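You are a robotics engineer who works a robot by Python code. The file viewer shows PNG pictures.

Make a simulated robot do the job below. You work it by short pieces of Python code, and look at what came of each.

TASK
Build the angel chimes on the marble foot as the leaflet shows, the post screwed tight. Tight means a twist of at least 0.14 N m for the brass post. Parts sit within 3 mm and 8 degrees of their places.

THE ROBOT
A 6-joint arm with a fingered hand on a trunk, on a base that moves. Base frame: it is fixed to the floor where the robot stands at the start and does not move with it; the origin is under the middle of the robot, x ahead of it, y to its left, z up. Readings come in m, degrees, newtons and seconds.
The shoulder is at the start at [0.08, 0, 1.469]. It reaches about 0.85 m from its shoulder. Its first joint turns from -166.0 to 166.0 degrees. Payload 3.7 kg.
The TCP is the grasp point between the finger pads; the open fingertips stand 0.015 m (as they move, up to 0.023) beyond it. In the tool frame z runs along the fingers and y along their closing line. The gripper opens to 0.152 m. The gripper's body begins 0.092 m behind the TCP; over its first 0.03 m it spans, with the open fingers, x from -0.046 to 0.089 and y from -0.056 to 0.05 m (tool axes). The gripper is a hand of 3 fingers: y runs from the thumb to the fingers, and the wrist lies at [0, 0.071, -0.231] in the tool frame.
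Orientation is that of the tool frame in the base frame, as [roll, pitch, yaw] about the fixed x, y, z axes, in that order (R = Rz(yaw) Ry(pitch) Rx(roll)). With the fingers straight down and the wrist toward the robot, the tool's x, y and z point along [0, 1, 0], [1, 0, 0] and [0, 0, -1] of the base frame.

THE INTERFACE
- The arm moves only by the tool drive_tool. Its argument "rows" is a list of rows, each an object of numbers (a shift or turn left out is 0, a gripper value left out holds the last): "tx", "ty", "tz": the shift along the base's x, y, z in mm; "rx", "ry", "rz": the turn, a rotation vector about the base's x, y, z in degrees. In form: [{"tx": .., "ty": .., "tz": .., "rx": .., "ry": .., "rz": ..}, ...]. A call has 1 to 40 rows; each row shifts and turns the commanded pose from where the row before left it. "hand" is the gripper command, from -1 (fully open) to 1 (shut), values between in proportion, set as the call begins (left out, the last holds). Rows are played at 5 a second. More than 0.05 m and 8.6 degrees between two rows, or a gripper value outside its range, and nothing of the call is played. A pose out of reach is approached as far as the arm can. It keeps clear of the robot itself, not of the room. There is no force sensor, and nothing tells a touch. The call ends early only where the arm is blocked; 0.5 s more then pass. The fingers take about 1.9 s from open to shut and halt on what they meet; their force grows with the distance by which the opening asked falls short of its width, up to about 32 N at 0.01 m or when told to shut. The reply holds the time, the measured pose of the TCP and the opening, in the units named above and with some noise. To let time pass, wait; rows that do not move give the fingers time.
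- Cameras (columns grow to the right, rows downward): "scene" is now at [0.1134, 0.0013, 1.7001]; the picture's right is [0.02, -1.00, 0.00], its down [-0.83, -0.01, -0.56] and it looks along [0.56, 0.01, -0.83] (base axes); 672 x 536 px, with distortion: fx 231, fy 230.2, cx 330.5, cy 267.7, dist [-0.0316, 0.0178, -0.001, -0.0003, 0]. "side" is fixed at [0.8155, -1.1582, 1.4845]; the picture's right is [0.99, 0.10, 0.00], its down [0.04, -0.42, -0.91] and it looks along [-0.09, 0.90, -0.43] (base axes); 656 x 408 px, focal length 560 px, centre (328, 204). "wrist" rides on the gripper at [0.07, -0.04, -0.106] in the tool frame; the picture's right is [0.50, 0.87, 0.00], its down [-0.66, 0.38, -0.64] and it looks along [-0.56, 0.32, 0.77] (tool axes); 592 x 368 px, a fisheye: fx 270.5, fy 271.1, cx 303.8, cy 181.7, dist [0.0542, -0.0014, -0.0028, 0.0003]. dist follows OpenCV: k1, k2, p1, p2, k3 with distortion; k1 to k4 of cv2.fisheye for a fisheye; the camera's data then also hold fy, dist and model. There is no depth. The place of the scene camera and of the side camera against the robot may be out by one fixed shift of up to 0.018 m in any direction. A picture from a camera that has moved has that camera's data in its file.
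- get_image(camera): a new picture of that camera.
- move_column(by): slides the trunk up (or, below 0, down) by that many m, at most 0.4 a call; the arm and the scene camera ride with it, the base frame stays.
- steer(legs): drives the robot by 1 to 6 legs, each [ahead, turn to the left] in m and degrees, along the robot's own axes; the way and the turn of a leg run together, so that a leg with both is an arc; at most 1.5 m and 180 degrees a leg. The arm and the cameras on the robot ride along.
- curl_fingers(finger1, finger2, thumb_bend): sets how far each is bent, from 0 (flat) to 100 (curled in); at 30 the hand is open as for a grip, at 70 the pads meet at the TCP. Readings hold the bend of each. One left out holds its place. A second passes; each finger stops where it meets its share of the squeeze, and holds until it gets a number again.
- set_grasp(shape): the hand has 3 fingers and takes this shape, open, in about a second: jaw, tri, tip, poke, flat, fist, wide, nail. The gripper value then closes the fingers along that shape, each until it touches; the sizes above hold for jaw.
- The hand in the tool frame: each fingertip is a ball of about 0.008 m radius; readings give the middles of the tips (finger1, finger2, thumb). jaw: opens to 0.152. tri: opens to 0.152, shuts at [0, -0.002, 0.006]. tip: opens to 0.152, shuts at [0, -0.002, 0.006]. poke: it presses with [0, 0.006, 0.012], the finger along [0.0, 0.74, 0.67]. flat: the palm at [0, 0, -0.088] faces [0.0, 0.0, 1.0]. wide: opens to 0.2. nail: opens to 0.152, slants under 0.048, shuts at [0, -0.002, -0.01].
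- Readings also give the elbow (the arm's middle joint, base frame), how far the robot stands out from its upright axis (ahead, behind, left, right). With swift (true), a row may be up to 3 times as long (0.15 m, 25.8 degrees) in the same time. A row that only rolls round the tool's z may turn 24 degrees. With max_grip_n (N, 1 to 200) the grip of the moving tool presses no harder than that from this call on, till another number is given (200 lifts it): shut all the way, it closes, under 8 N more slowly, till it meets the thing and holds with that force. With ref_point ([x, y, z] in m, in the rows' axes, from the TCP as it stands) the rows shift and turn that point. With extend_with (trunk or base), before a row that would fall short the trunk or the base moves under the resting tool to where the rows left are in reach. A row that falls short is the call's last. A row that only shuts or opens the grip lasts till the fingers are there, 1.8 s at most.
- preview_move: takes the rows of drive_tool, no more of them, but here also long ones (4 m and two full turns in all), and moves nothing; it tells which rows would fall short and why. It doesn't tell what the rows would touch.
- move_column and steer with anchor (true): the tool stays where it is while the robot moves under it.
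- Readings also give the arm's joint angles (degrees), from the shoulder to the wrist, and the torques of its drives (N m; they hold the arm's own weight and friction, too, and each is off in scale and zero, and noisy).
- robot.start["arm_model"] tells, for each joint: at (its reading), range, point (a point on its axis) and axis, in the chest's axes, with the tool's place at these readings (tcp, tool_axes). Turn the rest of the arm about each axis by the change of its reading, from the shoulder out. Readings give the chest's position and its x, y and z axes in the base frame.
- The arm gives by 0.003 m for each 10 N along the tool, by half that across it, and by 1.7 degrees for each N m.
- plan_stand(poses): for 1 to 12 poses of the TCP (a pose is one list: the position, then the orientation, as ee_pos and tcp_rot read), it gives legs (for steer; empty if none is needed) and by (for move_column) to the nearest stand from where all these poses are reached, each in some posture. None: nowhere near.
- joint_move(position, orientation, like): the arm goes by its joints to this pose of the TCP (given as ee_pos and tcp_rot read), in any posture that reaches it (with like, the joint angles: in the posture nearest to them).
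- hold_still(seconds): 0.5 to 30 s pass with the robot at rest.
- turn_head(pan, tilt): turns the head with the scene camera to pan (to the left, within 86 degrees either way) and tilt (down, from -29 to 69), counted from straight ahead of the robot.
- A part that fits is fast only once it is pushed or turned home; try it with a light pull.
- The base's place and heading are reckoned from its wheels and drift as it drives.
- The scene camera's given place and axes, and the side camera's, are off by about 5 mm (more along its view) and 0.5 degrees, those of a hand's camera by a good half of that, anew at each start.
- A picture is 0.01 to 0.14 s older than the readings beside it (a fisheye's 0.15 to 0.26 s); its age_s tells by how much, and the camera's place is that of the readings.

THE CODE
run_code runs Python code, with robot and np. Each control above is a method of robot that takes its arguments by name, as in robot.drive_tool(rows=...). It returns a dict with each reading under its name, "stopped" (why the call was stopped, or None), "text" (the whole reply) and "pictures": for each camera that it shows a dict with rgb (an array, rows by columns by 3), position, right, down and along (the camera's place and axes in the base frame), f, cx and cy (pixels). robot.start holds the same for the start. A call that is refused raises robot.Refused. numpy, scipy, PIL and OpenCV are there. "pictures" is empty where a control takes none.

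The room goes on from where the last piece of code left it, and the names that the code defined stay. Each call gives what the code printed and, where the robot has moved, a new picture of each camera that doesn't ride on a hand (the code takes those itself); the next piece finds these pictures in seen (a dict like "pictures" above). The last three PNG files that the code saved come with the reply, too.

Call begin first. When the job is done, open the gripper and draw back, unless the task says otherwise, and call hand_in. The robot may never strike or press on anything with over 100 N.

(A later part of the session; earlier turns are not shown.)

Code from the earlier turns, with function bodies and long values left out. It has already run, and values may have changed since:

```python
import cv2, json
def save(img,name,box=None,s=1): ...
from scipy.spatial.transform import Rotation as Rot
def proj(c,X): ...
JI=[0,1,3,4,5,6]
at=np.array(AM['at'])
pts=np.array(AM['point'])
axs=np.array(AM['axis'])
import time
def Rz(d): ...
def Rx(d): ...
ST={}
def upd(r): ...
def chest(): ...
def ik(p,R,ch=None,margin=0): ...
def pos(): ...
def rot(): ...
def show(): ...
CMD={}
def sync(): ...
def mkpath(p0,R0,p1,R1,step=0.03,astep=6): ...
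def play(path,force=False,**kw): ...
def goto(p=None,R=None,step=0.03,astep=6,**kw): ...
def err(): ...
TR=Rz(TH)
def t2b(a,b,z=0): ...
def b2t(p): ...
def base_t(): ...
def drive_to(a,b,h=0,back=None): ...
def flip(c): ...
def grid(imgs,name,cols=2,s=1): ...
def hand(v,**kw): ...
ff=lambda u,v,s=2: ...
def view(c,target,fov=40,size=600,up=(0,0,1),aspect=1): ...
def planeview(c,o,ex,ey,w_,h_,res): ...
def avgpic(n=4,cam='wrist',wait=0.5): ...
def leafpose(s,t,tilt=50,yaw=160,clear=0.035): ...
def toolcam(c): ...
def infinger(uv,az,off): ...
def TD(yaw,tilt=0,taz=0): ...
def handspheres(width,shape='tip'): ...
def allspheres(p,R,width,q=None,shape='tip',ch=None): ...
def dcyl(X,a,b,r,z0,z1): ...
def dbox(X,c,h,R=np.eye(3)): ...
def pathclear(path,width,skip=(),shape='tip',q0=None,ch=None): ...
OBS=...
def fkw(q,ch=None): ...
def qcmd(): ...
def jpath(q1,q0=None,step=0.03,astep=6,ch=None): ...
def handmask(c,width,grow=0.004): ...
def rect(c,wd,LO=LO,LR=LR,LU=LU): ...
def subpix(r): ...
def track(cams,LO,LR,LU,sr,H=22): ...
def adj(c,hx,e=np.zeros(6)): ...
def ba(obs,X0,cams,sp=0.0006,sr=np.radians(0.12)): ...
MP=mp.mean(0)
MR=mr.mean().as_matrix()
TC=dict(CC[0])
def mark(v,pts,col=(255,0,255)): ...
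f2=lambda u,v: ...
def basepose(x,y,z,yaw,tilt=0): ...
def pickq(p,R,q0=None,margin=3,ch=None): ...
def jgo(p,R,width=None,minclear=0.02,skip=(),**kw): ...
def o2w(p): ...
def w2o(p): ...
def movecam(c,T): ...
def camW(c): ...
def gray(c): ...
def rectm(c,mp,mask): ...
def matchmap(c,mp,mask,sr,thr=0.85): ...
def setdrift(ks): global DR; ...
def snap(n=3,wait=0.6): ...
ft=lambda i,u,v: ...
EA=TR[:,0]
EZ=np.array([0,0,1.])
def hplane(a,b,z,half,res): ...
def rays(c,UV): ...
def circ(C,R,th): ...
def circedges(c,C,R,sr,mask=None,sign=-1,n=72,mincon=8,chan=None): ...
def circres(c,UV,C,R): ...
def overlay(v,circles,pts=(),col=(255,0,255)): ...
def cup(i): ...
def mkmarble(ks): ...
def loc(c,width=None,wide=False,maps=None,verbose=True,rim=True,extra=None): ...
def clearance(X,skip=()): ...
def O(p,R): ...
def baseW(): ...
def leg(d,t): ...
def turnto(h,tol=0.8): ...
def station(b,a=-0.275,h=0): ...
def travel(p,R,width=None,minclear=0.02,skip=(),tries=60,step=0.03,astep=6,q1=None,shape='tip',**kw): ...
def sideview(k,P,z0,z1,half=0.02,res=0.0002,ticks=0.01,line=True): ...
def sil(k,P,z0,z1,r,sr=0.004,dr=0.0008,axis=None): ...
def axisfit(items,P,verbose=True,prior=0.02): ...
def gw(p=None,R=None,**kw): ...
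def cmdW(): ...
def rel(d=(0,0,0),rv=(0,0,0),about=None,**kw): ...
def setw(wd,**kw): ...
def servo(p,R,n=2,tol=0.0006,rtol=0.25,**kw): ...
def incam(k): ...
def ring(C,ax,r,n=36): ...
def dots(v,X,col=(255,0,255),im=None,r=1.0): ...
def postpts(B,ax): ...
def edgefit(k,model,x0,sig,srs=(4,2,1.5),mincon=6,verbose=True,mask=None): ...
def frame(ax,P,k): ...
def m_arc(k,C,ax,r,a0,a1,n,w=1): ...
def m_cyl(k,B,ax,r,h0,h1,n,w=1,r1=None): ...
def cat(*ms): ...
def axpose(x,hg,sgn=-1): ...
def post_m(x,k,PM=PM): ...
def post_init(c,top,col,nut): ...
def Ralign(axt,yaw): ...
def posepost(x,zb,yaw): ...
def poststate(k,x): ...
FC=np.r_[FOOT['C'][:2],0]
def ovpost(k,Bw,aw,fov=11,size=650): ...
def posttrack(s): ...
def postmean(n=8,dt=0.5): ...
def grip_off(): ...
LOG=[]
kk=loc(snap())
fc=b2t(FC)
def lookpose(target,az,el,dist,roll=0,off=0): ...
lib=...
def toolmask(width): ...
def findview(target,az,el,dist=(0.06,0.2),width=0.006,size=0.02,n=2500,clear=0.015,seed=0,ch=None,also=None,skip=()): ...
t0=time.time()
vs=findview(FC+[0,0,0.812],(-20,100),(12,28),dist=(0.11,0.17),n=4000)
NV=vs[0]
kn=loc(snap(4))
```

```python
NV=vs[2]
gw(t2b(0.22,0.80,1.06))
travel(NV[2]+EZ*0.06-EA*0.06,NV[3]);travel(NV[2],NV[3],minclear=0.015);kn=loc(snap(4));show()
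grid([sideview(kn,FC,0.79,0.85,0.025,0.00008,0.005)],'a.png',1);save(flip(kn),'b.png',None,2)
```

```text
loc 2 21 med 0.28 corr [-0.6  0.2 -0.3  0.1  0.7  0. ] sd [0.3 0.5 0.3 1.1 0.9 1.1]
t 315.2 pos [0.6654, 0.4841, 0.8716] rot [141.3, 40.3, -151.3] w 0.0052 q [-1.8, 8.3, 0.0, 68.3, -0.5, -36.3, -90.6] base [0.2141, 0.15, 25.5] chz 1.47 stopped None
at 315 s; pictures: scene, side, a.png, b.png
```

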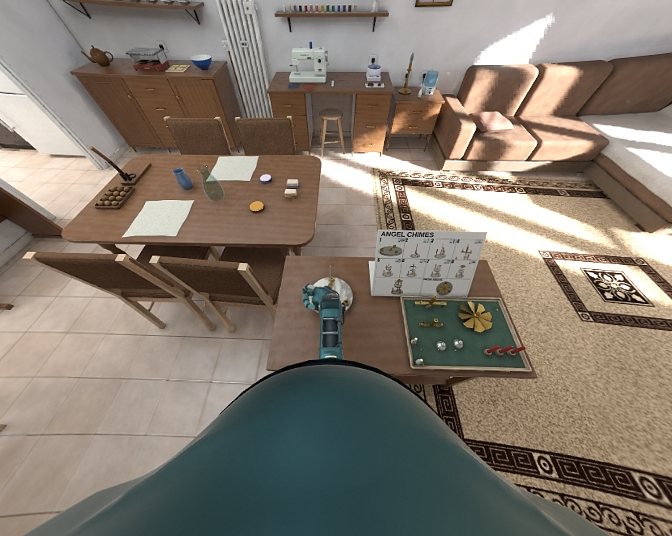

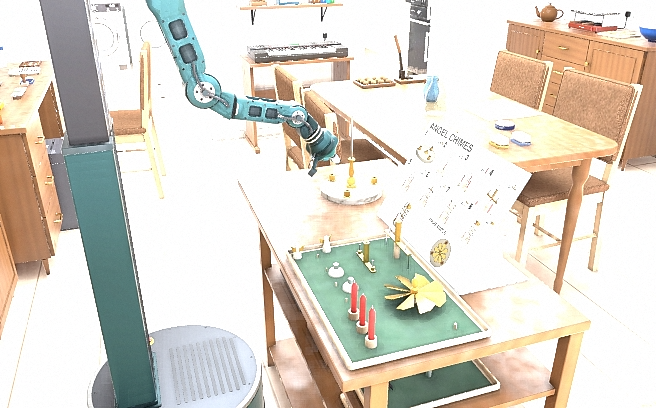

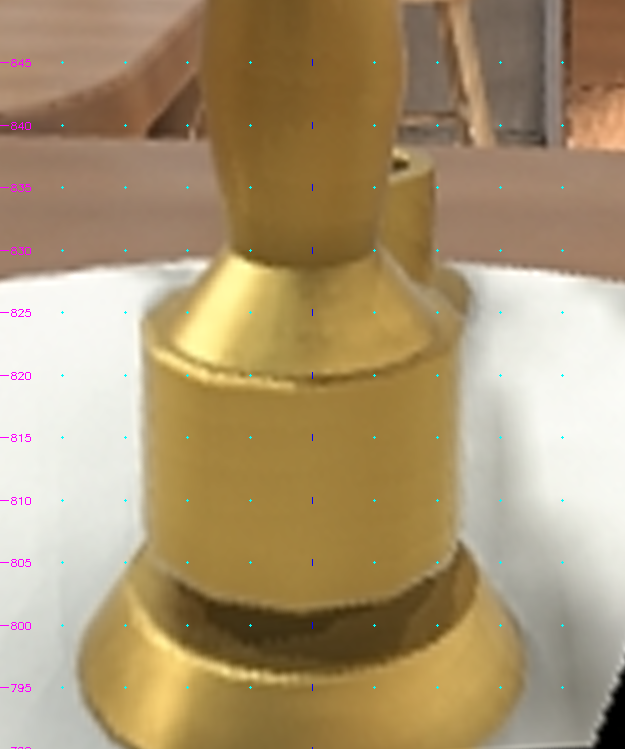

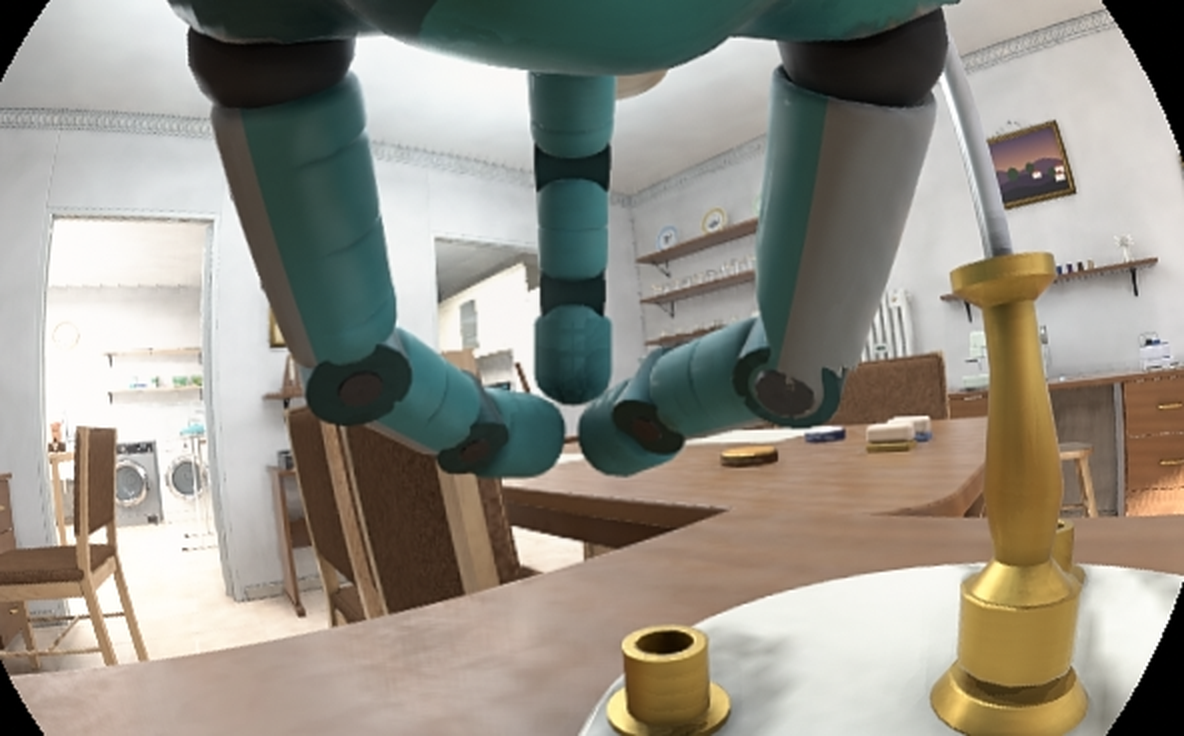

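```python
GAP=[kn]
def leave_view():
    travel(NV[2]+EZ*0.06-EA*0.06,NV[3]);travel(t2b(0.22,0.78,1.07),TD(-120))
def go_view():
    gw(t2b(0.22,0.80,1.06));setw(0.006)
    travel(NV[2]+EZ*0.06-EA*0.06,NV[3]);travel(NV[2],NV[3],minclear=0.015);return loc(snap(4))
GO=np.array([0.0003,0.002,0.006])
def over_rod(z=0.968,yaw=-104):
    setw(0.04);R=TD(yaw);gw(np.r_[FC[:2],1.06],R);p=np.r_[FC[:2],z]-R@GO;gw(p,R,step=0.015)
    return servo(p,R,n=2,tol=0.0008)
def stroke(ang=95,F=15,dz=0.0008):
    hand(1,max_grip_n=F);w_=ST['gripper_width'];t0=ST['joint torques']
    rel([0,0,-dz],rv=(0,0,-ang),about=CMD['R']@GO,astep=5);t1=ST['joint torques'];w1=ST['gripper_width']
    setw(0.025);upd(robot.hold_still(seconds=0.5));t2=ST['joint torques']
    print('w',w_,w1,'load at end',np.round(np.array(t1)-t2,2))
    rel([0,0,dz],rv=(0,0,ang),about=CMD['R']@GO,astep=8)
leave_view();k=over_rod()
for i in range(4): stroke()
k=loc(snap());save(flip(k),'b.png',None,2)
```

```text
loc 5 37 med 0.38 corr [ 0.6 -0.2 -0.1 -0.4 -0.3  0.1] sd [0.3 0.3 0.2 1.1 1.1 1.1]
  err mm [ 2.1 -1.9 -5.4] deg [ 0.1   0.11 -0.1 ]
loc 5 35 med 0.22 corr [ 1.1  0.1 -0.1  0.  -0.7 -0.5] sd [0.3 0.3 0.2 1.1 1.1 1.1]
  err mm [-0.4  0.4 -0.6] deg [-0.04  0.04 -0.14]
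loc 7 36 med 0.32 corr [ 0.7  0.2  0.8 -0.2 -0.2 -0.1] sd [0.3 0.3 0.2 1.1 1.1 1.1]
  err mm [-0.1  1.5 -0.4] deg [-0.03  0.11 -0.07]
w 0.0 0.0 load at end [-0.04  1.51  0.01  0.25  0.01  0.11 -0.02]
w 0.002 0.0033 load at end [ 1.4  -1.97  0.04 -1.02 -0.4  -0.61 -0.11]
w 0.0032 0.0029 load at end [ 1.47  0.25  0.07  0.09 -0.69 -1.11 -0.25]
w 0.0011 0.0016 load at end [-0.6  -1.58  0.07 -0.96  0.09 -1.22 -0.46]
loc 4 36 med 0.31 corr [ 0.7 -0.4  1.1 -0.4 -0.1  0.1] sd [0.3 0.3 0.2 1.1 1.1 1.1]
at 370 s; pictures: scene, side, b.png
```

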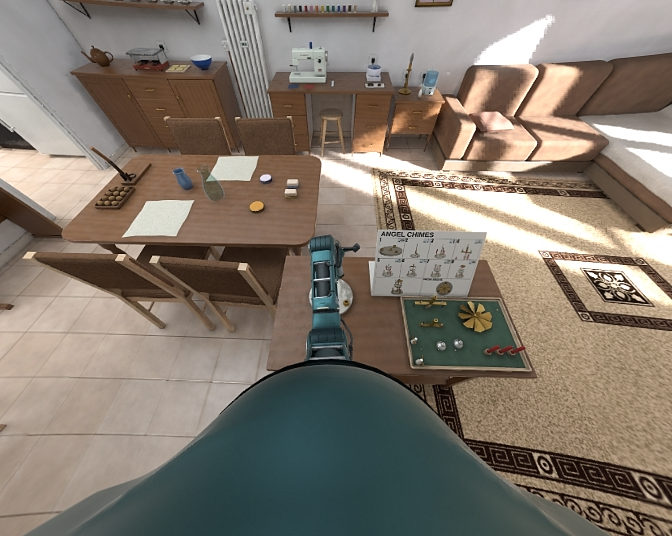

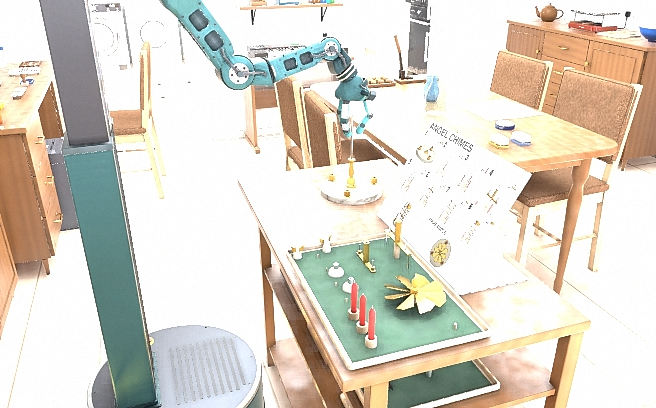

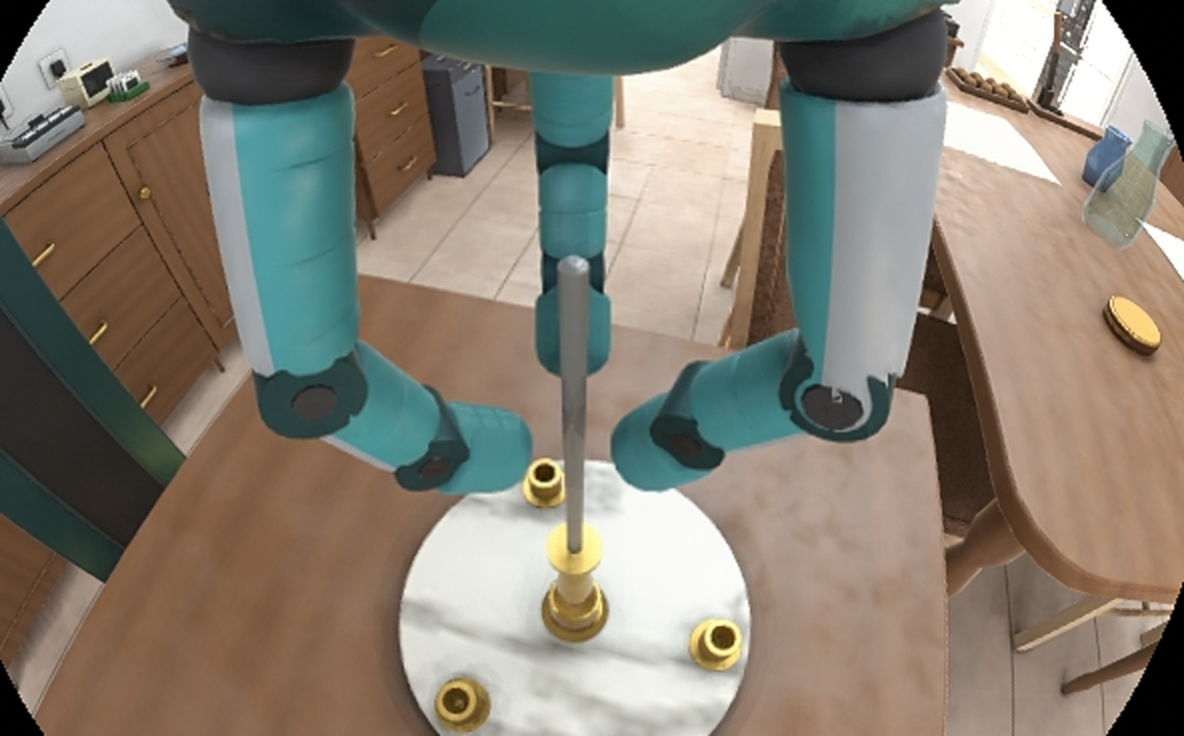

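```python
def rodtop(k):
    # height of the rod's top from the picture, with the axis known
    def m(x,kk):
        B=FC+[x[0]*1e-3,x[1]*1e-3,0];return cat(m_cyl(kk,B,EZ,0.00308,x[2]*1e-3-0.035,x[2]*1e-3-0.004,12),m_arc(kk,B+EZ*x[2]*1e-3,EZ,0.00308,-50,50,7),m_arc(kk,B+EZ*(x[2]-134.5)*1e-3,EZ,0.01107,40,155,9),m_arc(kk,B+EZ*(x[2]-134.5)*1e-3,EZ,0.01107,-40,-155,9))
    return edgefit(k,m,[0,0,1021],[0.5,0.5,4])
rodtop(k)
gw(np.r_[FC[:2],1.06],step=0.02);kn=go_view();GAP.append(kn)
grid([sideview(k_,FC,0.79,0.835,0.022,0.00007,0.005) for k_ in GAP],'a.png',2)
```

```text
edgefit 49 / 49 med px 0.32 [   0.03   -0.35 1022.48] sd [0.15 0.17 0.22]
loc 2 21 med 0.22 corr [-0.2  1.2 -0.4  0.3  0.1  0.5] sd [0.3 0.4 0.3 1.1 0.9 1.1]
at 379 s; pictures: scene, side, a.png
```

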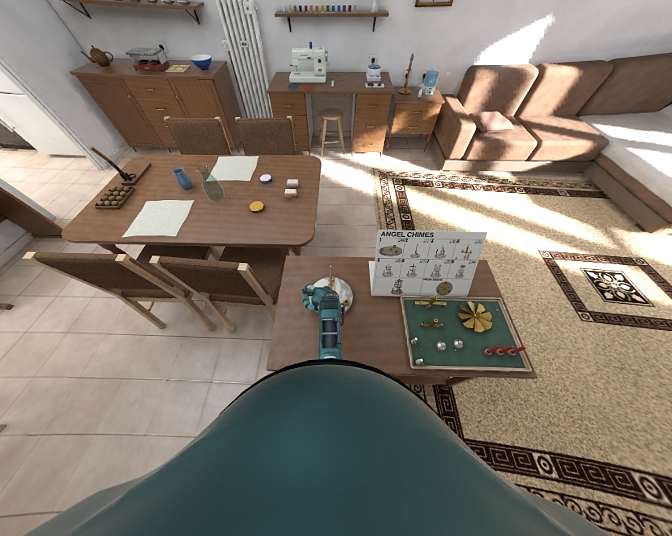

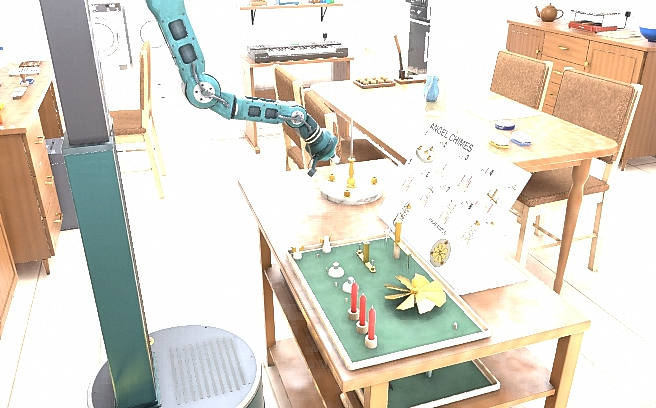

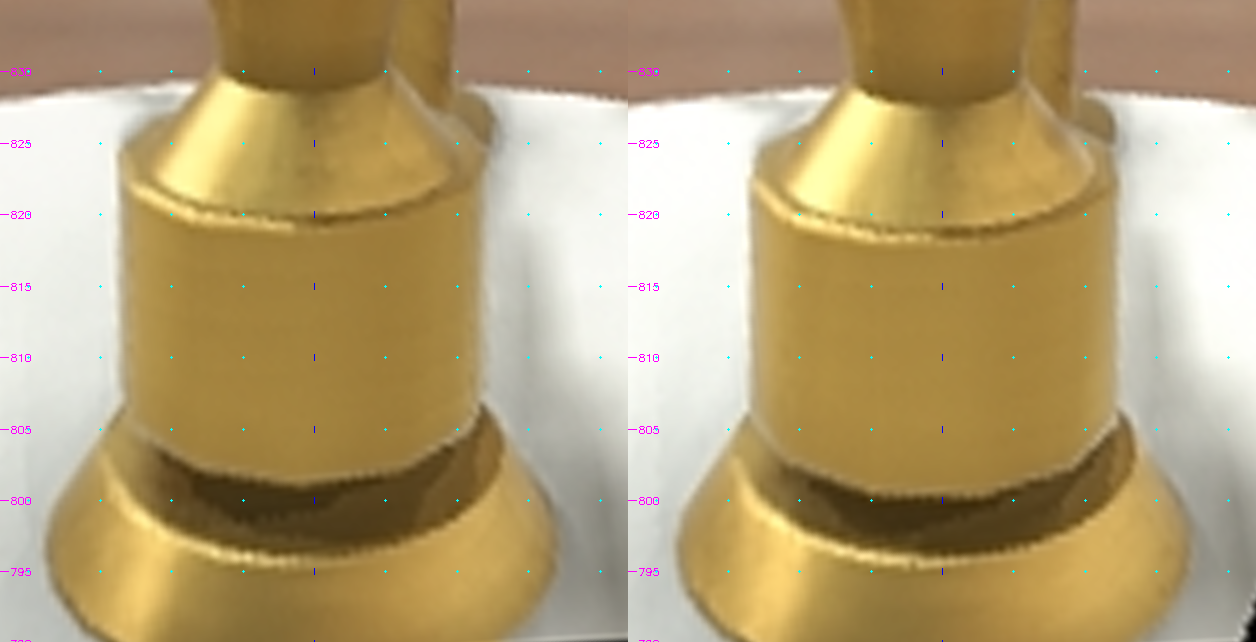

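```python
leave_view();k=over_rod(yaw=-103)
YS=[-103,-127,-151,-175,-199];ZG=0.968
def ideal(yaw,z=None): R=TD(yaw);return np.r_[FC[:2],ZG if z is None else z]-R@GO,R
OFF={y:(CMD['p']-O(*ideal(-103))[0],np.zeros(3)) for y in YS}
def cmdpose(y,dz=0):
    ys=np.array(YS[::-1]);p,R=O(*ideal(y));o=np.array([OFF[v][0] for v in YS[::-1]])
    return p+np.array([np.interp(y,ys,o[:,i]) for i in range(3)])+[0,0,dz],R
def sweep(y0,y1,dz0=0,dz1=0,step=5):
    n=int(np.ceil(abs(y1-y0)/step));return play([cmdpose(y0+(y1-y0)*(i+1)/n,dz0+(dz1-dz0)*(i+1)/n) for i in range(n)])
for rep in range(2):
    goto(*cmdpose(YS[0]));ee={}
    for i,y in enumerate(YS):
        if i: sweep(YS[i-1],y)
        k=loc(snap(2),verbose=False);e=np.r_[FC[:2],ZG]-(k['pt']+k['Rt']@GO);ee[y]=e;print(y,(TR.T@e*1000).round(1),rodtop(k)[2].round(1) if rep else '')
    sweep(YS[-1],YS[0],step=8)
    for y in YS: OFF[y]=(OFF[y][0]+ee[y]*(0.9 if rep==0 else 0.5),0)
```

```text
loc 5 37 med 0.42 corr [ 0.2 -0.2 -0.2 -0.5  0.  -0.2] sd [0.3 0.3 0.2 1.1 1.1 1.1]
  err mm [ 3.5 -3.1 -9.5] deg [-0.13  0.19 -0.07]
Traceback (most recent call last):
  File "code56", line 2, in <module>
    leave_view();k=over_rod(yaw=-103)
                   ~~~~~~~~^^^^^^^^^^
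  File "code54", line 11, in over_rod
    return servo(p,R,n=2,tol=0.0008)
RuntimeError: servo error too large
at 387 s; pictures: scene, side
```

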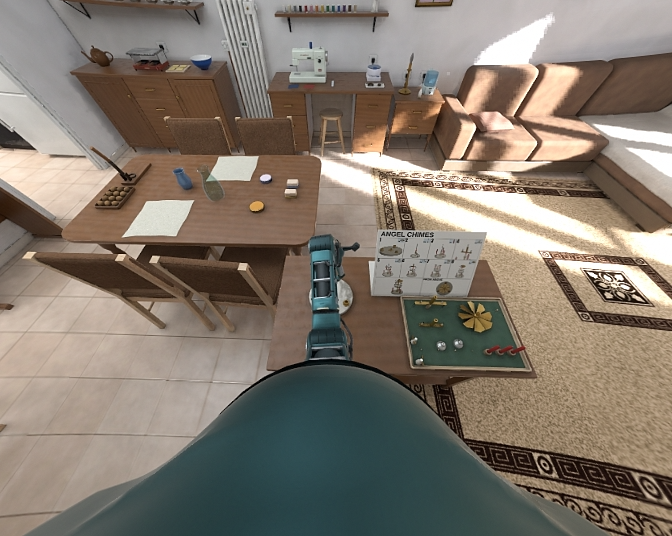

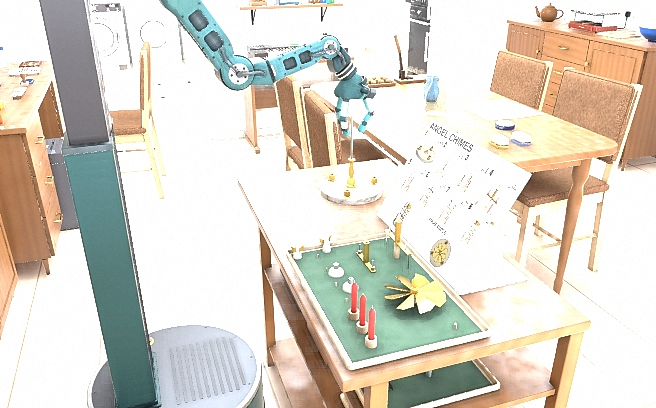

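```python
lib=r'''
def resync(tol=0.0015,rtol=0.5):
    e,a=err()
    if np.linalg.norm(e)>tol*1000: CMD['p']=pos().copy()
    if np.linalg.norm(a)>rtol: CMD['R']=rot().copy()
def gw(p=None,R=None,**kw):
    if p is not None: resync()
    pc,Rc=cmdW();p=pc if p is None else np.array(p,float);R=Rc if R is None else R
    return goto(*O(p,R),**kw)
'''
open('lib16.py','w').write(lib);exec(lib)
src=open('lib9.py').read().replace('    p,R=O(np.array(p,float),R);width=','    resync();p,R=O(np.array(p,float),R);width=');open('lib9.py','w').write(src);exec(src)
print(err());sync()
YS=[-103,-127,-151,-175,-199];ZG=0.968
def ideal(yaw,z=None): R=TD(yaw);return np.r_[FC[:2],ZG if z is None else z]-R@GO,R
OFF={y:(np.zeros(3),0) for y in YS}
def cmdpose(y,dz=0):
    ys=np.array(YS[::-1]);p,R=O(*ideal(y));o=np.array([OFF[v][0] for v in YS[::-1]])
    return p+np.array([np.interp(y,ys,o[:,i]) for i in range(3)])+[0,0,dz],R
def sweep(y0,y1,dz0=0,dz1=0,step=5):
    n=int(np.ceil(abs(y1-y0)/step));return play([cmdpose(y0+(y1-y0)*(i+1)/n,dz0+(dz1-dz0)*(i+1)/n) for i in range(n)])
for rep in range(2):
    goto(*cmdpose(YS[0]));ee={}
    for i,y in enumerate(YS):
        if i: sweep(YS[i-1],y)
        k=loc(snap(2),verbose=False);e=np.r_[FC[:2],ZG]-(k['pt']+k['Rt']@GO);ee[y]=e;print(y,(TR.T@e*1000).round(1),err()[0].round(1),ST['joint torques'])
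    sweep(YS[-1],YS[0],step=8)
    for y in YS: OFF[y]=(OFF[y][0]+ee[y]*(0.9 if rep==0 else 0.5),0)
```

```text
(array([-5.7563,  1.4255,  7.8446]), array([0.2413, 0.048 , 0.1021]))
-103 [-1.4  1.7 -2.7] [ 1.1 -1.9  2.9] [0.04, 12.25, -0.25, 5.06, -0.07, 0.51, 0.01]
-127 [ 0.   2.3 -3.5] [ 1.1 -2.5  1.4] [0.06, 12.85, -0.19, 4.88, -0.3, 0.38, -0.02]
-151 [ 0.3  1.8 -2.3] [-0.5 -3.   0.9] [0.06, 13.66, -0.19, 4.67, -0.43, 0.18, -0.01]
-175 [ 0.2  1.7 -3.2] [ 0.1 -1.9  2.1] [0.01, 14.31, -0.25, 4.49, -0.47, -0.04, -0.01]
-199 [ 1.2  2.7 -2.5] [-0.2 -3.2  1.4] [0.04, 15.59, -0.28, 4.11, -0.39, -0.27, -0.01]
-103 [ 0.6  0.1 -1.5] [ 0.6 -2.4  3.5] [0.08, 12.47, -0.24, 5.12, -0.08, 0.53, 0.02]
-127 [ 0.6 -0.5  0.2] [-0.6 -2.4  1.8] [0.05, 12.69, -0.26, 4.96, -0.3, 0.38, -0.01]
-151 [ 0.2 -0.3 -1.2] [-2.1 -1.3  2.2] [0.08, 13.46, -0.28, 4.7, -0.42, 0.19, -0.01]
-175 [ 0.5  0.7 -0.8] [-0.  -1.7  2.4] [0.04, 14.45, -0.22, 4.48, -0.47, -0.05, -0.01]
-199 [-0.2 -0.8 -0.8] [-1. -2.  3.] [0.05, 15.64, -0.25, 4.15, -0.4, -0.28, -0.01]
at 411 s; pictures: scene, side
```

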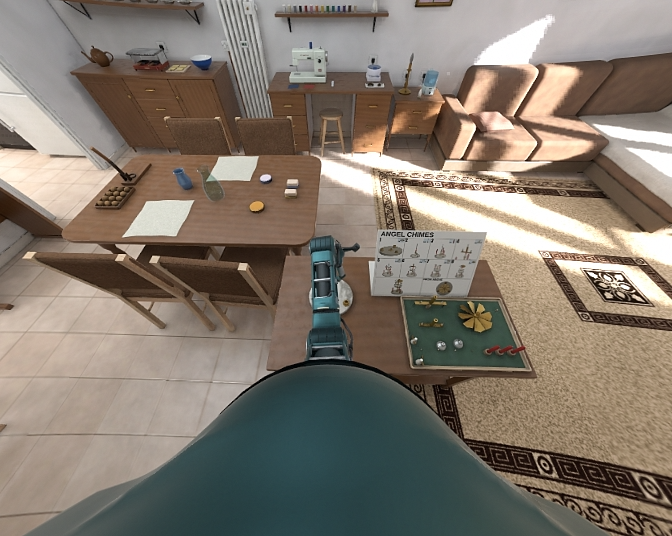

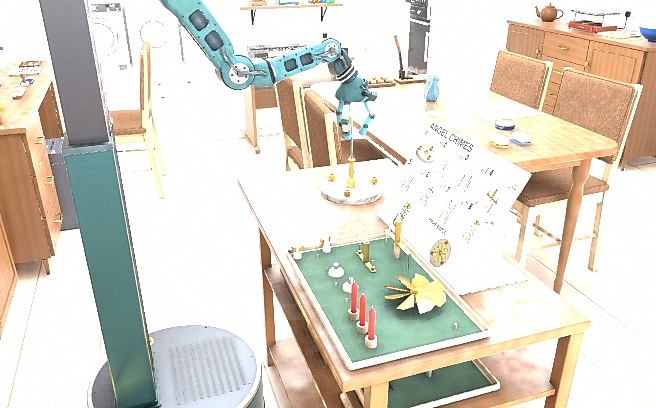

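```python
def center(yaw,go=None,z=None,n=2,tol=0.0007):
    go=GO if go is None else go;R=TD(yaw)
    for i in range(n+1):
        k=loc(snap(2,0.5),verbose=False);e=np.r_[FC[:2],ZG if z is None else z]-(k['pt']+k['Rt']@go);rv=Rot.from_matrix(R@k['Rt'].T).as_rotvec(degrees=True)
        if np.linalg.norm(e)>0.012: raise RuntimeError('far off %s'%e)
        if (np.linalg.norm(e[:2])<tol and abs(e[2])<0.002) or i==n: break
        rel(e,rv,about=CMD['R']@go)
    return k,e
def wrench(dtau,q=None,point=None):
    q=np.array(ST['joint angles'] if q is None else q);cp,cR=chest();T=np.eye(4);J=[];pt=pos() if point is None else point
    for i in JI:
        a=cR@T[:3,:3]@axs[i];o=cp+cR@(T[:3,:3]@pts[i]+T[:3,3]);J.append(np.r_[np.cross(a,pt-o),a])
        R=Rot.from_rotvec(axs[i]/np.linalg.norm(axs[i])*np.radians(q[i]-at[i])).as_matrix();M=np.eye(4);M[:3,:3]=R;M[:3,3]=pts[i]-R@pts[i];T=T@M
    J=np.array(J);sg=np.array([.06,.15,.08,.02,.02,.015]);t=np.array(dtau)[JI]
    A=J/sg[:,None];w_=np.linalg.solve(A.T@A,A.T@(t/sg));return w_,np.sqrt(np.diag(np.linalg.inv(A.T@A)))
def tq(n=1):
    o=[]
    for i in range(n): o.append(upd(robot.hold_still(seconds=0.5))['joint torques'])
    return np.mean(o,0)
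setw(0.025)
k,e=center(-103);print(e*1000);t0=tq(3)
def rodinhand(c):
    def m(x,kk):
        B,ax=axpose(x,0.0);return cat(m_cyl(kk,B,ax,0.00308,0.022,0.044,12),m_cyl(kk,B,ax,0.00308,-0.058,-0.045,6))
    return edgefit(incam(c),m,[0.3,2,6,0,0],[2,2,0.01,0.3,0.3],srs=(6,3,1.5),verbose=False)[:2].round(1)
print(rodinhand(k['raw']))
for F in (8,15,30):
    hand(1,max_grip_n=F);t1=tq(3);c=snap(2);w_,sd=wrench(t1-t0)
    print(F,'force by hand (tool)',(rot().T@w_[:3]).round(1),'moment',(rot().T@w_[3:]).round(2),ST['fingertips'],ST['bend'],rodinhand(c))
setw(0.025);print(sd);k,e=center(-103,n=0);print(e*1000,tq(2)-t0)
```

```text
[ 0.5915 -0.0961 -0.9344]
[0.4 1.5]
8 force by hand (tool) [-0.7  1.8 -0.1] moment [ 0.   -0.02 -0.01] [[0.0082, 0.005, 0.0065], [-0.0082, 0.0052, 0.0057], [0.0002, -0.0078, 0.0074]] [69.0, 69.0, 70.0] [0.4 1.9]
15 force by hand (tool) [-0.8  2.2 -0.7] moment [-0.01 -0.03 -0.02] [[0.0076, 0.004, 0.0065], [-0.0082, 0.0052, 0.0057], [-0.0004, -0.007, 0.0056]] [70.0, 70.0, 70.0] [-0.5  2.7]
30 force by hand (tool) [-1.2  2.8 -1.6] moment [-0.07 -0.01  0.01] [[0.0063, 0.0038, 0.0051], [-0.0078, 0.0036, 0.0054], [0.0004, -0.0063, 0.0064]] [70.0, 70.0, 70.0] [-1.   3.3]
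[0.5624 0.3399 0.2727 0.0788 0.1226 0.0292]
[ 0.9322  0.0986 -0.7206] [ 0.0083 -0.02   -0.0017 -0.0433  0.0133 -0.0083  0.005 ]
at 426 s; pictures: scene, side
```

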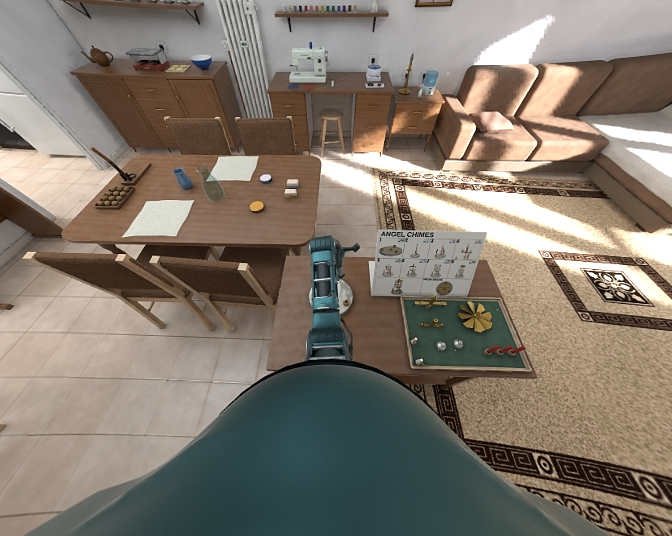

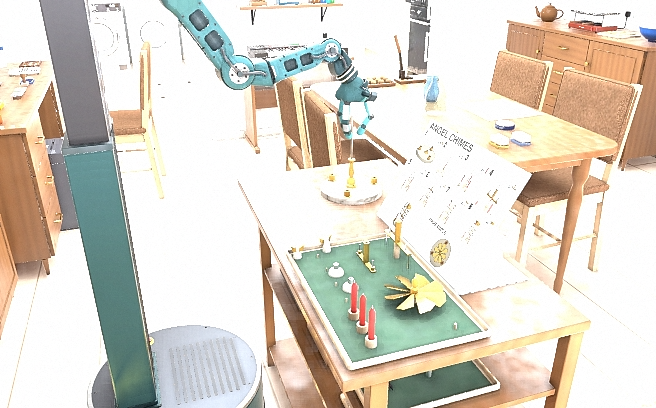

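```python
GO=np.array([-0.0002,0.0031,0.006])
def rodtop(k):
    def m(x,kk):
        B=FC+[x[0]*1e-3,x[1]*1e-3,0];return cat(m_cyl(kk,B,EZ,0.00308,x[2]*1e-3-0.03,x[2]*1e-3-0.004,12),m_arc(kk,B+EZ*x[2]*1e-3,EZ,0.00308,-50,50,7),m_arc(kk,B+EZ*(x[2]-134.5)*1e-3,EZ,0.01107,40,155,9),m_arc(kk,B+EZ*(x[2]-134.5)*1e-3,EZ,0.01107,-40,-155,9))
    return edgefit(k,m,[0,0,1021],[0.15,0.15,4],srs=(6,3,1.5),verbose=False)
def stroke(F=15,ang=96):
    k,e=center(-103);top=rodtop(k)[2]
    hand(1,max_grip_n=F)
    rel([0,0,-0.0003],rv=(0,0,-ang),about=CMD['R']@GO,astep=5);t1=tq(2);w1=ST['gripper_width']
    setw(0.025);t2=tq(2);w_,sd=wrench(t1-t2,point=pos()+rot()@GO)
    print('top before %.1f'%top,'w',w1,'F',(TR.T@w_[:3]).round(1),'M',(TR.T@w_[3:]).round(3))
    rel([0,0,0],rv=(0,0,ang),about=CMD['R']@GO,astep=8);return w_[5]
for i in range(6):
    if stroke()<-0.09: break
k,e=center(-103);print(rodtop(k))
```

```text
top before 1022.4 w 0.0 F [ 1.  -2.4  1.7] M [-0.129  0.517 -0.15 ]
[   0.05      0.0419 1022.0261]
at 442 s; pictures: scene, side
```

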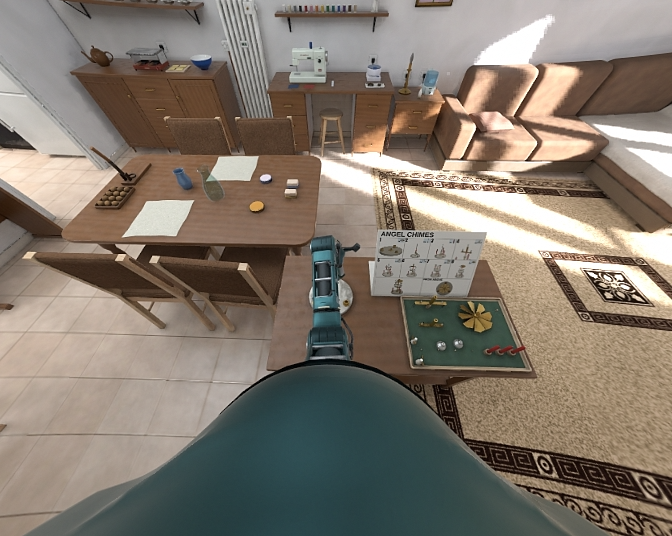

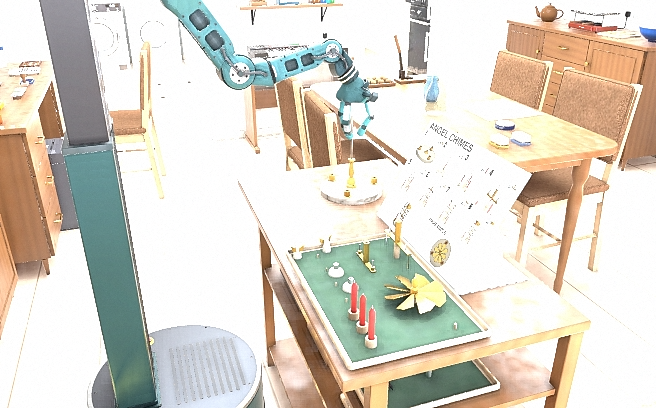

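```python
def jac(q=None,point=None):
    q=np.array(ST['joint angles'] if q is None else q);cp,cR=chest();T=np.eye(4);J=[];pt=pos() if point is None else point
    for i in JI:
        a=cR@T[:3,:3]@axs[i];o=cp+cR@(T[:3,:3]@pts[i]+T[:3,3]);J.append(np.r_[np.cross(a,pt-o),a])
        R=Rot.from_rotvec(axs[i]/np.linalg.norm(axs[i])*np.radians(q[i]-at[i])).as_matrix();M=np.eye(4);M[:3,:3]=R;M[:3,3]=pts[i]-R@pts[i];T=T@M
    return np.array(J)
def wrench(dtau,point=None,sm=0.04):
    J=jac(None,point);t=np.array(dtau)[JI];sg=np.hypot([.05,.15,.06,.015,.015,.012],0.07*t)
    A=np.r_[J/sg[:,None],np.eye(6)[3:5]/sm];b=np.r_[t/sg,0,0];C_=np.linalg.inv(A.T@A);w_=C_@A.T@b
    return w_,np.sqrt(np.diag(C_)),np.linalg.norm(A@w_-b)
def stroke(F=15,ang=96):
    k,e=center(-103);top=rodtop(k)[2]
    hand(1,max_grip_n=F)
    rel([0,0,-0.0003],rv=(0,0,-ang),about=CMD['R']@GO,astep=5);t1=tq(2);w1=ST['gripper_width']
    setw(0.025);t2=tq(2);w_,sd,chi=wrench(t1-t2,point=pos()+rot()@GO)
    print('top before %.1f'%top,'w',w1,(t1-t2).round(2),'F',(TR.T@w_[:3]).round(1),'Mz %.3f +- %.3f chi %.1f'%(w_[5],sd[5],chi))
    rel([0,0,0],rv=(0,0,ang),about=CMD['R']@GO,astep=8);return w_[5]
for i in range(5): stroke()
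k,e=center(-103);print(rodtop(k))
```

```text
top before 1022.0 w 0.0 [ 0.04  1.56  0.01  0.8  -0.16  0.24  0.14] F [1.3 0.  1.8] Mz -0.018 +- 0.020 chi 0.0
top before 1022.0 w 0.0018 [ 0.94  1.71  0.01  0.72 -0.6   0.17  0.19] F [ 1.3 -1.8  2.1] Mz -0.010 +- 0.024 chi 1.0
top before 1021.4 w 0.0023 [ 0.15  1.85 -0.04  0.93 -0.28  0.18  0.12] F [ 1.2 -0.3  2.6] Mz 0.002 +- 0.019 chi 0.3
top before 1021.2 w 0.0008 [ 1.06 -0.33  0.03 -0.49 -0.52 -0.64 -0.12] F [-2.3 -2.2  1.6] Mz -0.026 +- 0.027 chi 1.7
top before 1021.0 w 0.0011 [ 0.    0.7   0.02  0.44 -0.08 -0.12  0.02] F [-0.2  0.1  1.9] Mz -0.046 +- 0.017 chi 1.3
[   0.0169   -0.0608 1020.9788]
at 511 s; pictures: scene, side
```

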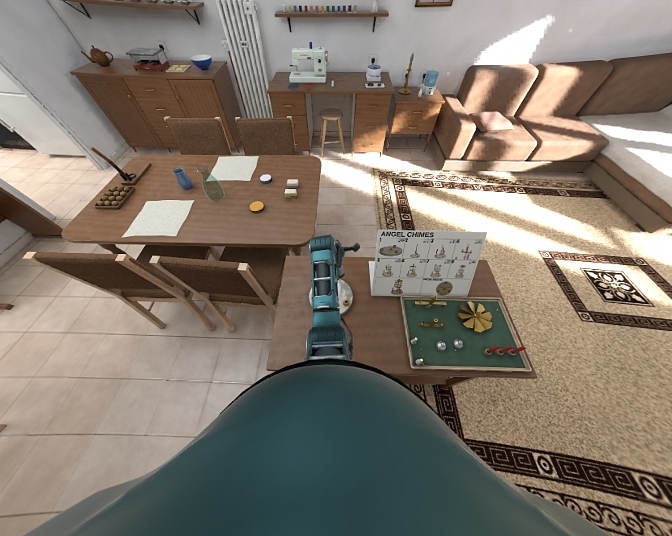

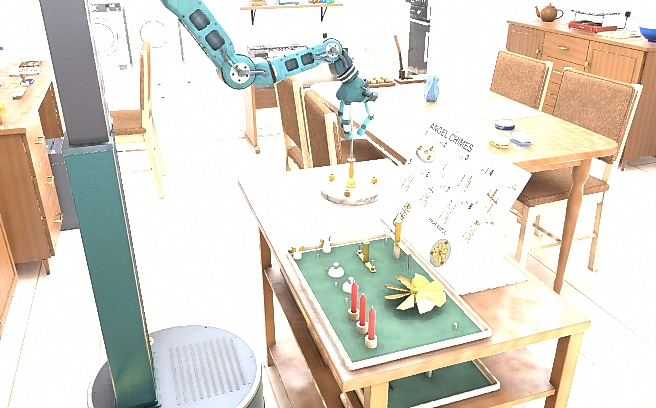

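```python
for i in range(7):
    if stroke()<-0.12: break
k,e=center(-103);print(rodtop(k))
```

```text
top before 1020.9 w 0.001 [ 0.82  0.73 -0.01  0.37 -0.42  0.26  0.18] F [ 1.4 -1.5  0.2] Mz 0.002 +- 0.023 chi 0.6
top before 1021.0 w 0.0007 [ 0.4   1.29 -0.04  0.69 -0.34 -0.03  0.06] F [ 0.3 -0.7  2.6] Mz -0.006 +- 0.018 chi 0.9
top before 1020.6 w 0.0004 [ 1.78 -1.16  0.01 -0.77 -0.78 -0.54 -0.04] F [-1.8 -3.6 -0.1] Mz -0.026 +- 0.025 chi 0.7
top before 1020.2 w 0.0016 [ 0.76 -0.74  0.01 -0.17 -0.33 -0.07  0.04] F [-0.2 -1.5 -0.6] Mz -0.001 +- 0.018 chi 2.1
top before 1019.9 w 0.0013 [ 2.05  0.12  0.01 -0.12 -1.04 -0.59 -0.  ] F [-1.7 -4.1  2.5] Mz -0.038 +- 0.027 chi 0.3
top before 1019.7 w 0.0011 [ 0.3   0.67 -0.06  0.54 -0.26 -0.09  0.02] F [-0.  -0.6  2. ] Mz -0.002 +- 0.018 chi 2.5
top before 1019.8 w 0.0001 [ 0.16  1.3   0.03  0.46 -0.21 -0.1   0.06] F [ 0.  -0.2  2.3] Mz -0.054 +- 0.018 chi 1.3
[  -0.2968   -0.2396 1019.2784]
at 614 s; pictures: scene, side
```

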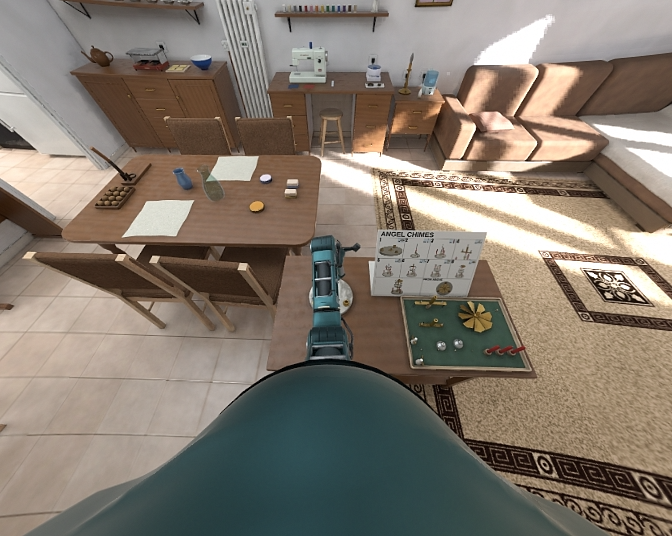

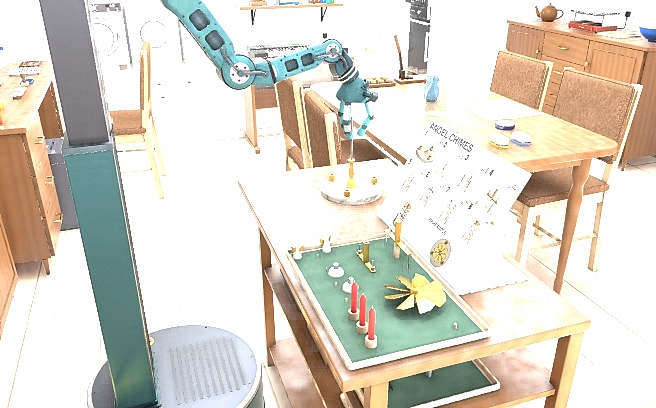

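```python
for i in range(2):
    if stroke()<-0.12: break
k,e=center(-103);print(rodtop(k))
setw(0.04);gw(np.r_[FC[:2],1.06],step=0.02);kn=go_view();GAP.append(kn)
grid([sideview(k_,FC,0.79,0.835,0.022,0.00007,0.005) for k_ in GAP[-2:]],'a.png',2)
```

```text
top before 1019.5 w 0.0002 [-2.03  1.19  0.02  0.43  0.81 -0.14 -0.2 ] F [-0.9  4.   2.4] Mz -0.017 +- 0.025 chi 0.8
top before 1019.4 w 0.0016 [-0.99  2.02 -0.02  0.81  0.31  0.28  0.08] F [1.3 2.  1.9] Mz -0.024 +- 0.020 chi 1.7
[  -0.282    -0.2809 1019.255 ]
loc 2 23 med 0.18 corr [ 0.9  0.3  0.1  0.1  0.1 -0.1] sd [0.2 0.4 0.2 1.  0.9 1.1]
at 656 s; pictures: scene, side, a.png
```

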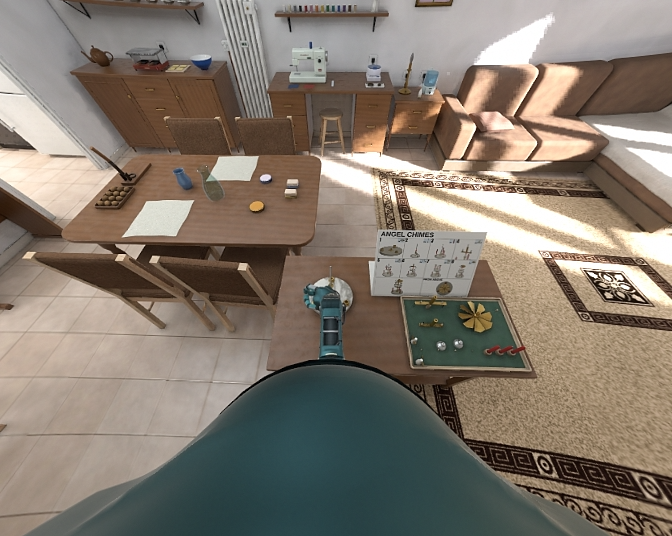

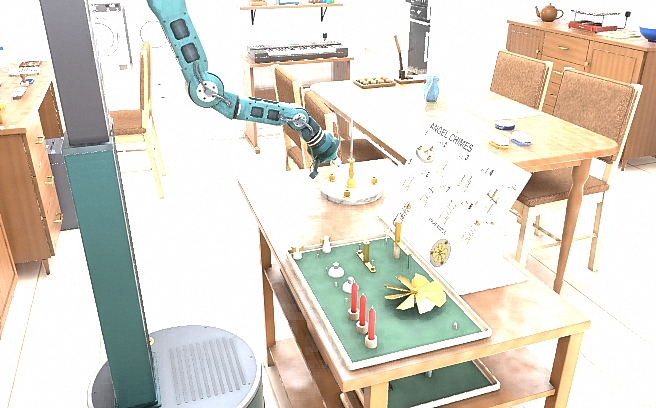

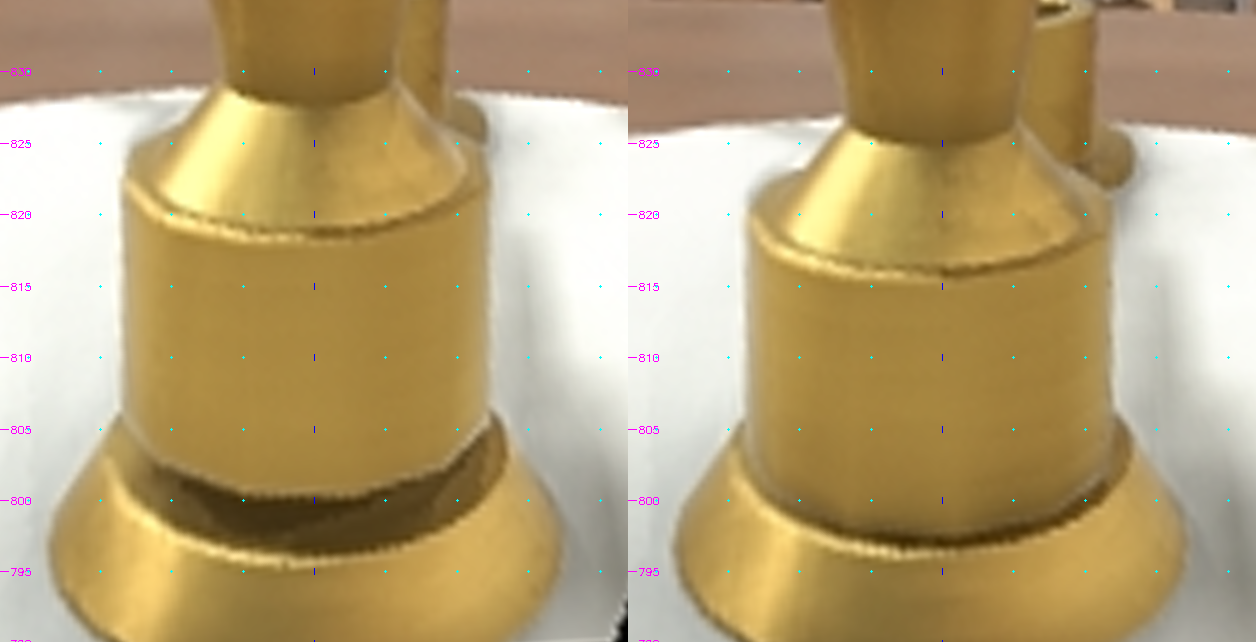

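```python
OBS['post']=('c',fc[0],fc[1],0.003,0.8,1.021);OBS['postb']=('c',fc[0],fc[1],0.013,0.8,0.822);OBS['postv']=('c',fc[0],fc[1],0.008,0.8,0.882);OBS['postc']=('c',fc[0],fc[1],0.011,0.879,0.886)
GV=np.array([0,0.0015,0.006]);TL=36;ZV=0.8465
def vpose(phi,back=0):
    R=TD(90+phi,TL,phi);return np.r_[FC[:2],ZV]-R@GV-R[:,2]*back,R
for dzc in (0,-0.06):
  ch=(chest()[0]+[0,0,dzc],chest()[1])
  for phi in range(-90,91,30):
    p,R=O(*vpose(phi));so=[q for q in ik(p,R,ch) if q[3]>14 and q[5]<0]
    print(dzc,phi,[q.round(0) for q in so],[clearance(allspheres(p,R,w_,so[0] if so else None,ch=ch),sk) for w_,sk in((0.04,()),(0.016,('postv',)))])
grid([sideview(GAP[-1],FC,0.82,0.895,0.02,0.0001,0.005)],'a.png',1)
```

```text
0 -90 [] [(np.float64(0.0050130850733273325), 'postb'), (np.float64(0.0031577974015616454), 'post')]
0 -60 [] [(np.float64(0.005013085073326951), 'postb'), (np.float64(0.003157797401561198), 'post')]
0 -30 [array([ -7.,  30.,   0.,  43.,   3., -76.,  37.])] [(np.float64(0.005013085073326947), 'postb'), (np.float64(0.0031577974015611597), 'post')]
0 0 [array([ -2.,  25.,   0.,  50.,   0., -80.,   2.])] [(np.float64(0.005013085073326824), 'postb'), (np.float64(0.0031577974015612013), 'post')]
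0 30 [array([  3.,  29.,   0.,  45.,  -2., -77., -33.])] [(np.float64(0.005013085073326956), 'postb'), (np.float64(0.0031577974015610626), 'post')]
0 60 [] [(np.float64(0.005013085073327079), 'postb'), (np.float64(0.0031577974015613783), 'post')]
0 90 [] [(np.float64(0.005013085073327301), 'postb'), (np.float64(0.0031577974015615344), 'post')]
-0.06 -90 [] [(np.float64(0.0050130850733273325), 'postb'), (np.float64(0.0031577974015616454), 'post')]
-0.06 -60 [array([-11.,  33.,   0.,  50.,   4., -85.,  70.])] [(np.float64(0.005013085073326951), 'postb'), (np.float64(0.003157797401561198), 'post')]
-0.06 -30 [array([ -7.,  25.,   0.,  65.,   2., -93.,  37.])] [(np.float64(0.005013085073326947), 'postb'), (np.float64(0.0031577974015611597), 'post')]
-0.06 0 [array([ -2.,  22.,   0.,  69.,   0., -96.,   2.])] [(np.float64(0.005013085073326824), 'postb'), (np.float64(0.0031577974015612013), 'post')]
-0.06 30 [array([  3.,  25.,   0.,  66.,  -2., -93., -34.])] [(np.float64(0.005013085073326956), 'postb'), (np.float64(0.0031577974015610626), 'post')]
-0.06 60 [array([  7.,  32.,   0.,  52.,  -4., -86., -67.])] [(np.float64(0.005013085073327079), 'postb'), (np.float64(0.0031577974015613783), 'post')]
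-0.06 90 [] [(np.float64(0.005013085073327301), 'postb'), (np.float64(0.0031577974015615344), 'post')]
at 656 s; pictures: a.png
```

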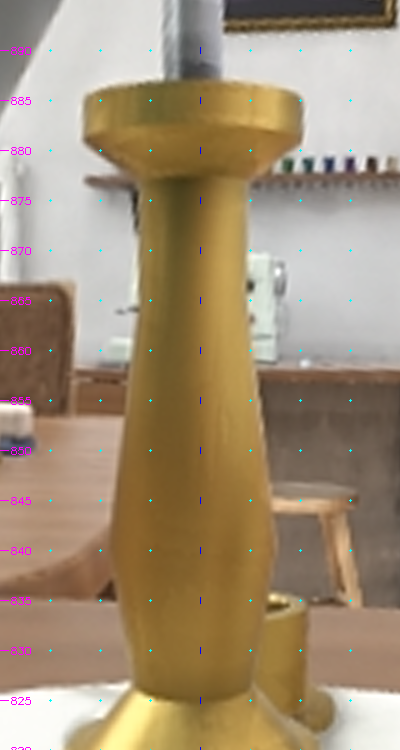

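```python
OBS['post']=('c',fc[0],fc[1],0.003,0.886,1.021)
travel(NV[2]+EZ*0.06-EA*0.06,NV[3])
upd(robot.move_column(by=-0.06,anchor=True));sync()
setw(0.04)
print(clearance(allspheres(*O(*vpose(40)),0.016),('postv','postb','postc')))
travel(*vpose(40,0.09))
p,R=vpose(40,0.025);print(pathclear(mkpath(CMD['p'],CMD['R'],*O(*vpose(40)),0.005),0.04))
gw(p,R,step=0.012);k=servo(p,R,n=2)
rel(R[:,2]*0.025,step=0.006);k=servo(*vpose(40),n=2)
save(flip(k),'a.png',None,2);show()
```

```text
(np.float64(0.01655737612357924), 'post')
(0.005, 'postb', 17)
loc 10 30 med 0.25 corr [ 1.1  0.5  0.1 -0.2 -0.6  2. ] sd [0.1 0.1 0.2 0.5 0.9 0.3]
  err mm [ 0.7 -2.1  0.7] deg [ 0.24  0.23 -0.48]
loc 9 30 med 0.28 corr [-0.3  0.2  0.1  0.2 -0.2  2. ] sd [0.1 0.1 0.2 0.5 0.9 0.4]
  err mm [ 0.2  0.2 -0.6] deg [-0.26 -0.32  0.03]
loc 11 31 med 0.30 corr [ 1.1  1.   1.3 -0.4 -1.1  2.2] sd [0.1 0.1 0.2 0.5 0.9 0.3]
  err mm [-0.8  0.5  0. ] deg [0.24 0.18 0.04]
loc 5 32 med 0.36 corr [ 0.7 -0.2 -1.1  0.6  0.5  2.5] sd [0.1 0.1 0.2 0.6 0.8 0.6]
  err mm [-0.4  0.2 -1.3] deg [0.23 0.13 0.05]
loc 4 31 med 0.35 corr [ 0.5  0.4  0.1 -1.1 -1.5  2.6] sd [0.1 0.1 0.2 0.6 0.9 0.6]
  err mm [-0.4  1.1 -0.2] deg [-0.29  0.16  0.05]
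loc 5 32 med 0.47 corr [ 0.8 -0.7 -0.4 -0.5 -0.6  1.5] sd [0.1 0.1 0.2 0.6 0.9 0.6]
  err mm [ 1.2 -0.1  1.6] deg [ 0.23 -0.33  0.02]
t 671.5 pos [0.7336, 0.4102, 0.8494] rot [144.4, 0.0, 155.2] w 0.0408 q [4.9, 26.5, 0.0, 61.8, -3.0, -91.5, -44.8] base [0.2141, 0.15, 25.5] chz 1.4123 stopped None
at 672 s; pictures: scene, side, a.png
```

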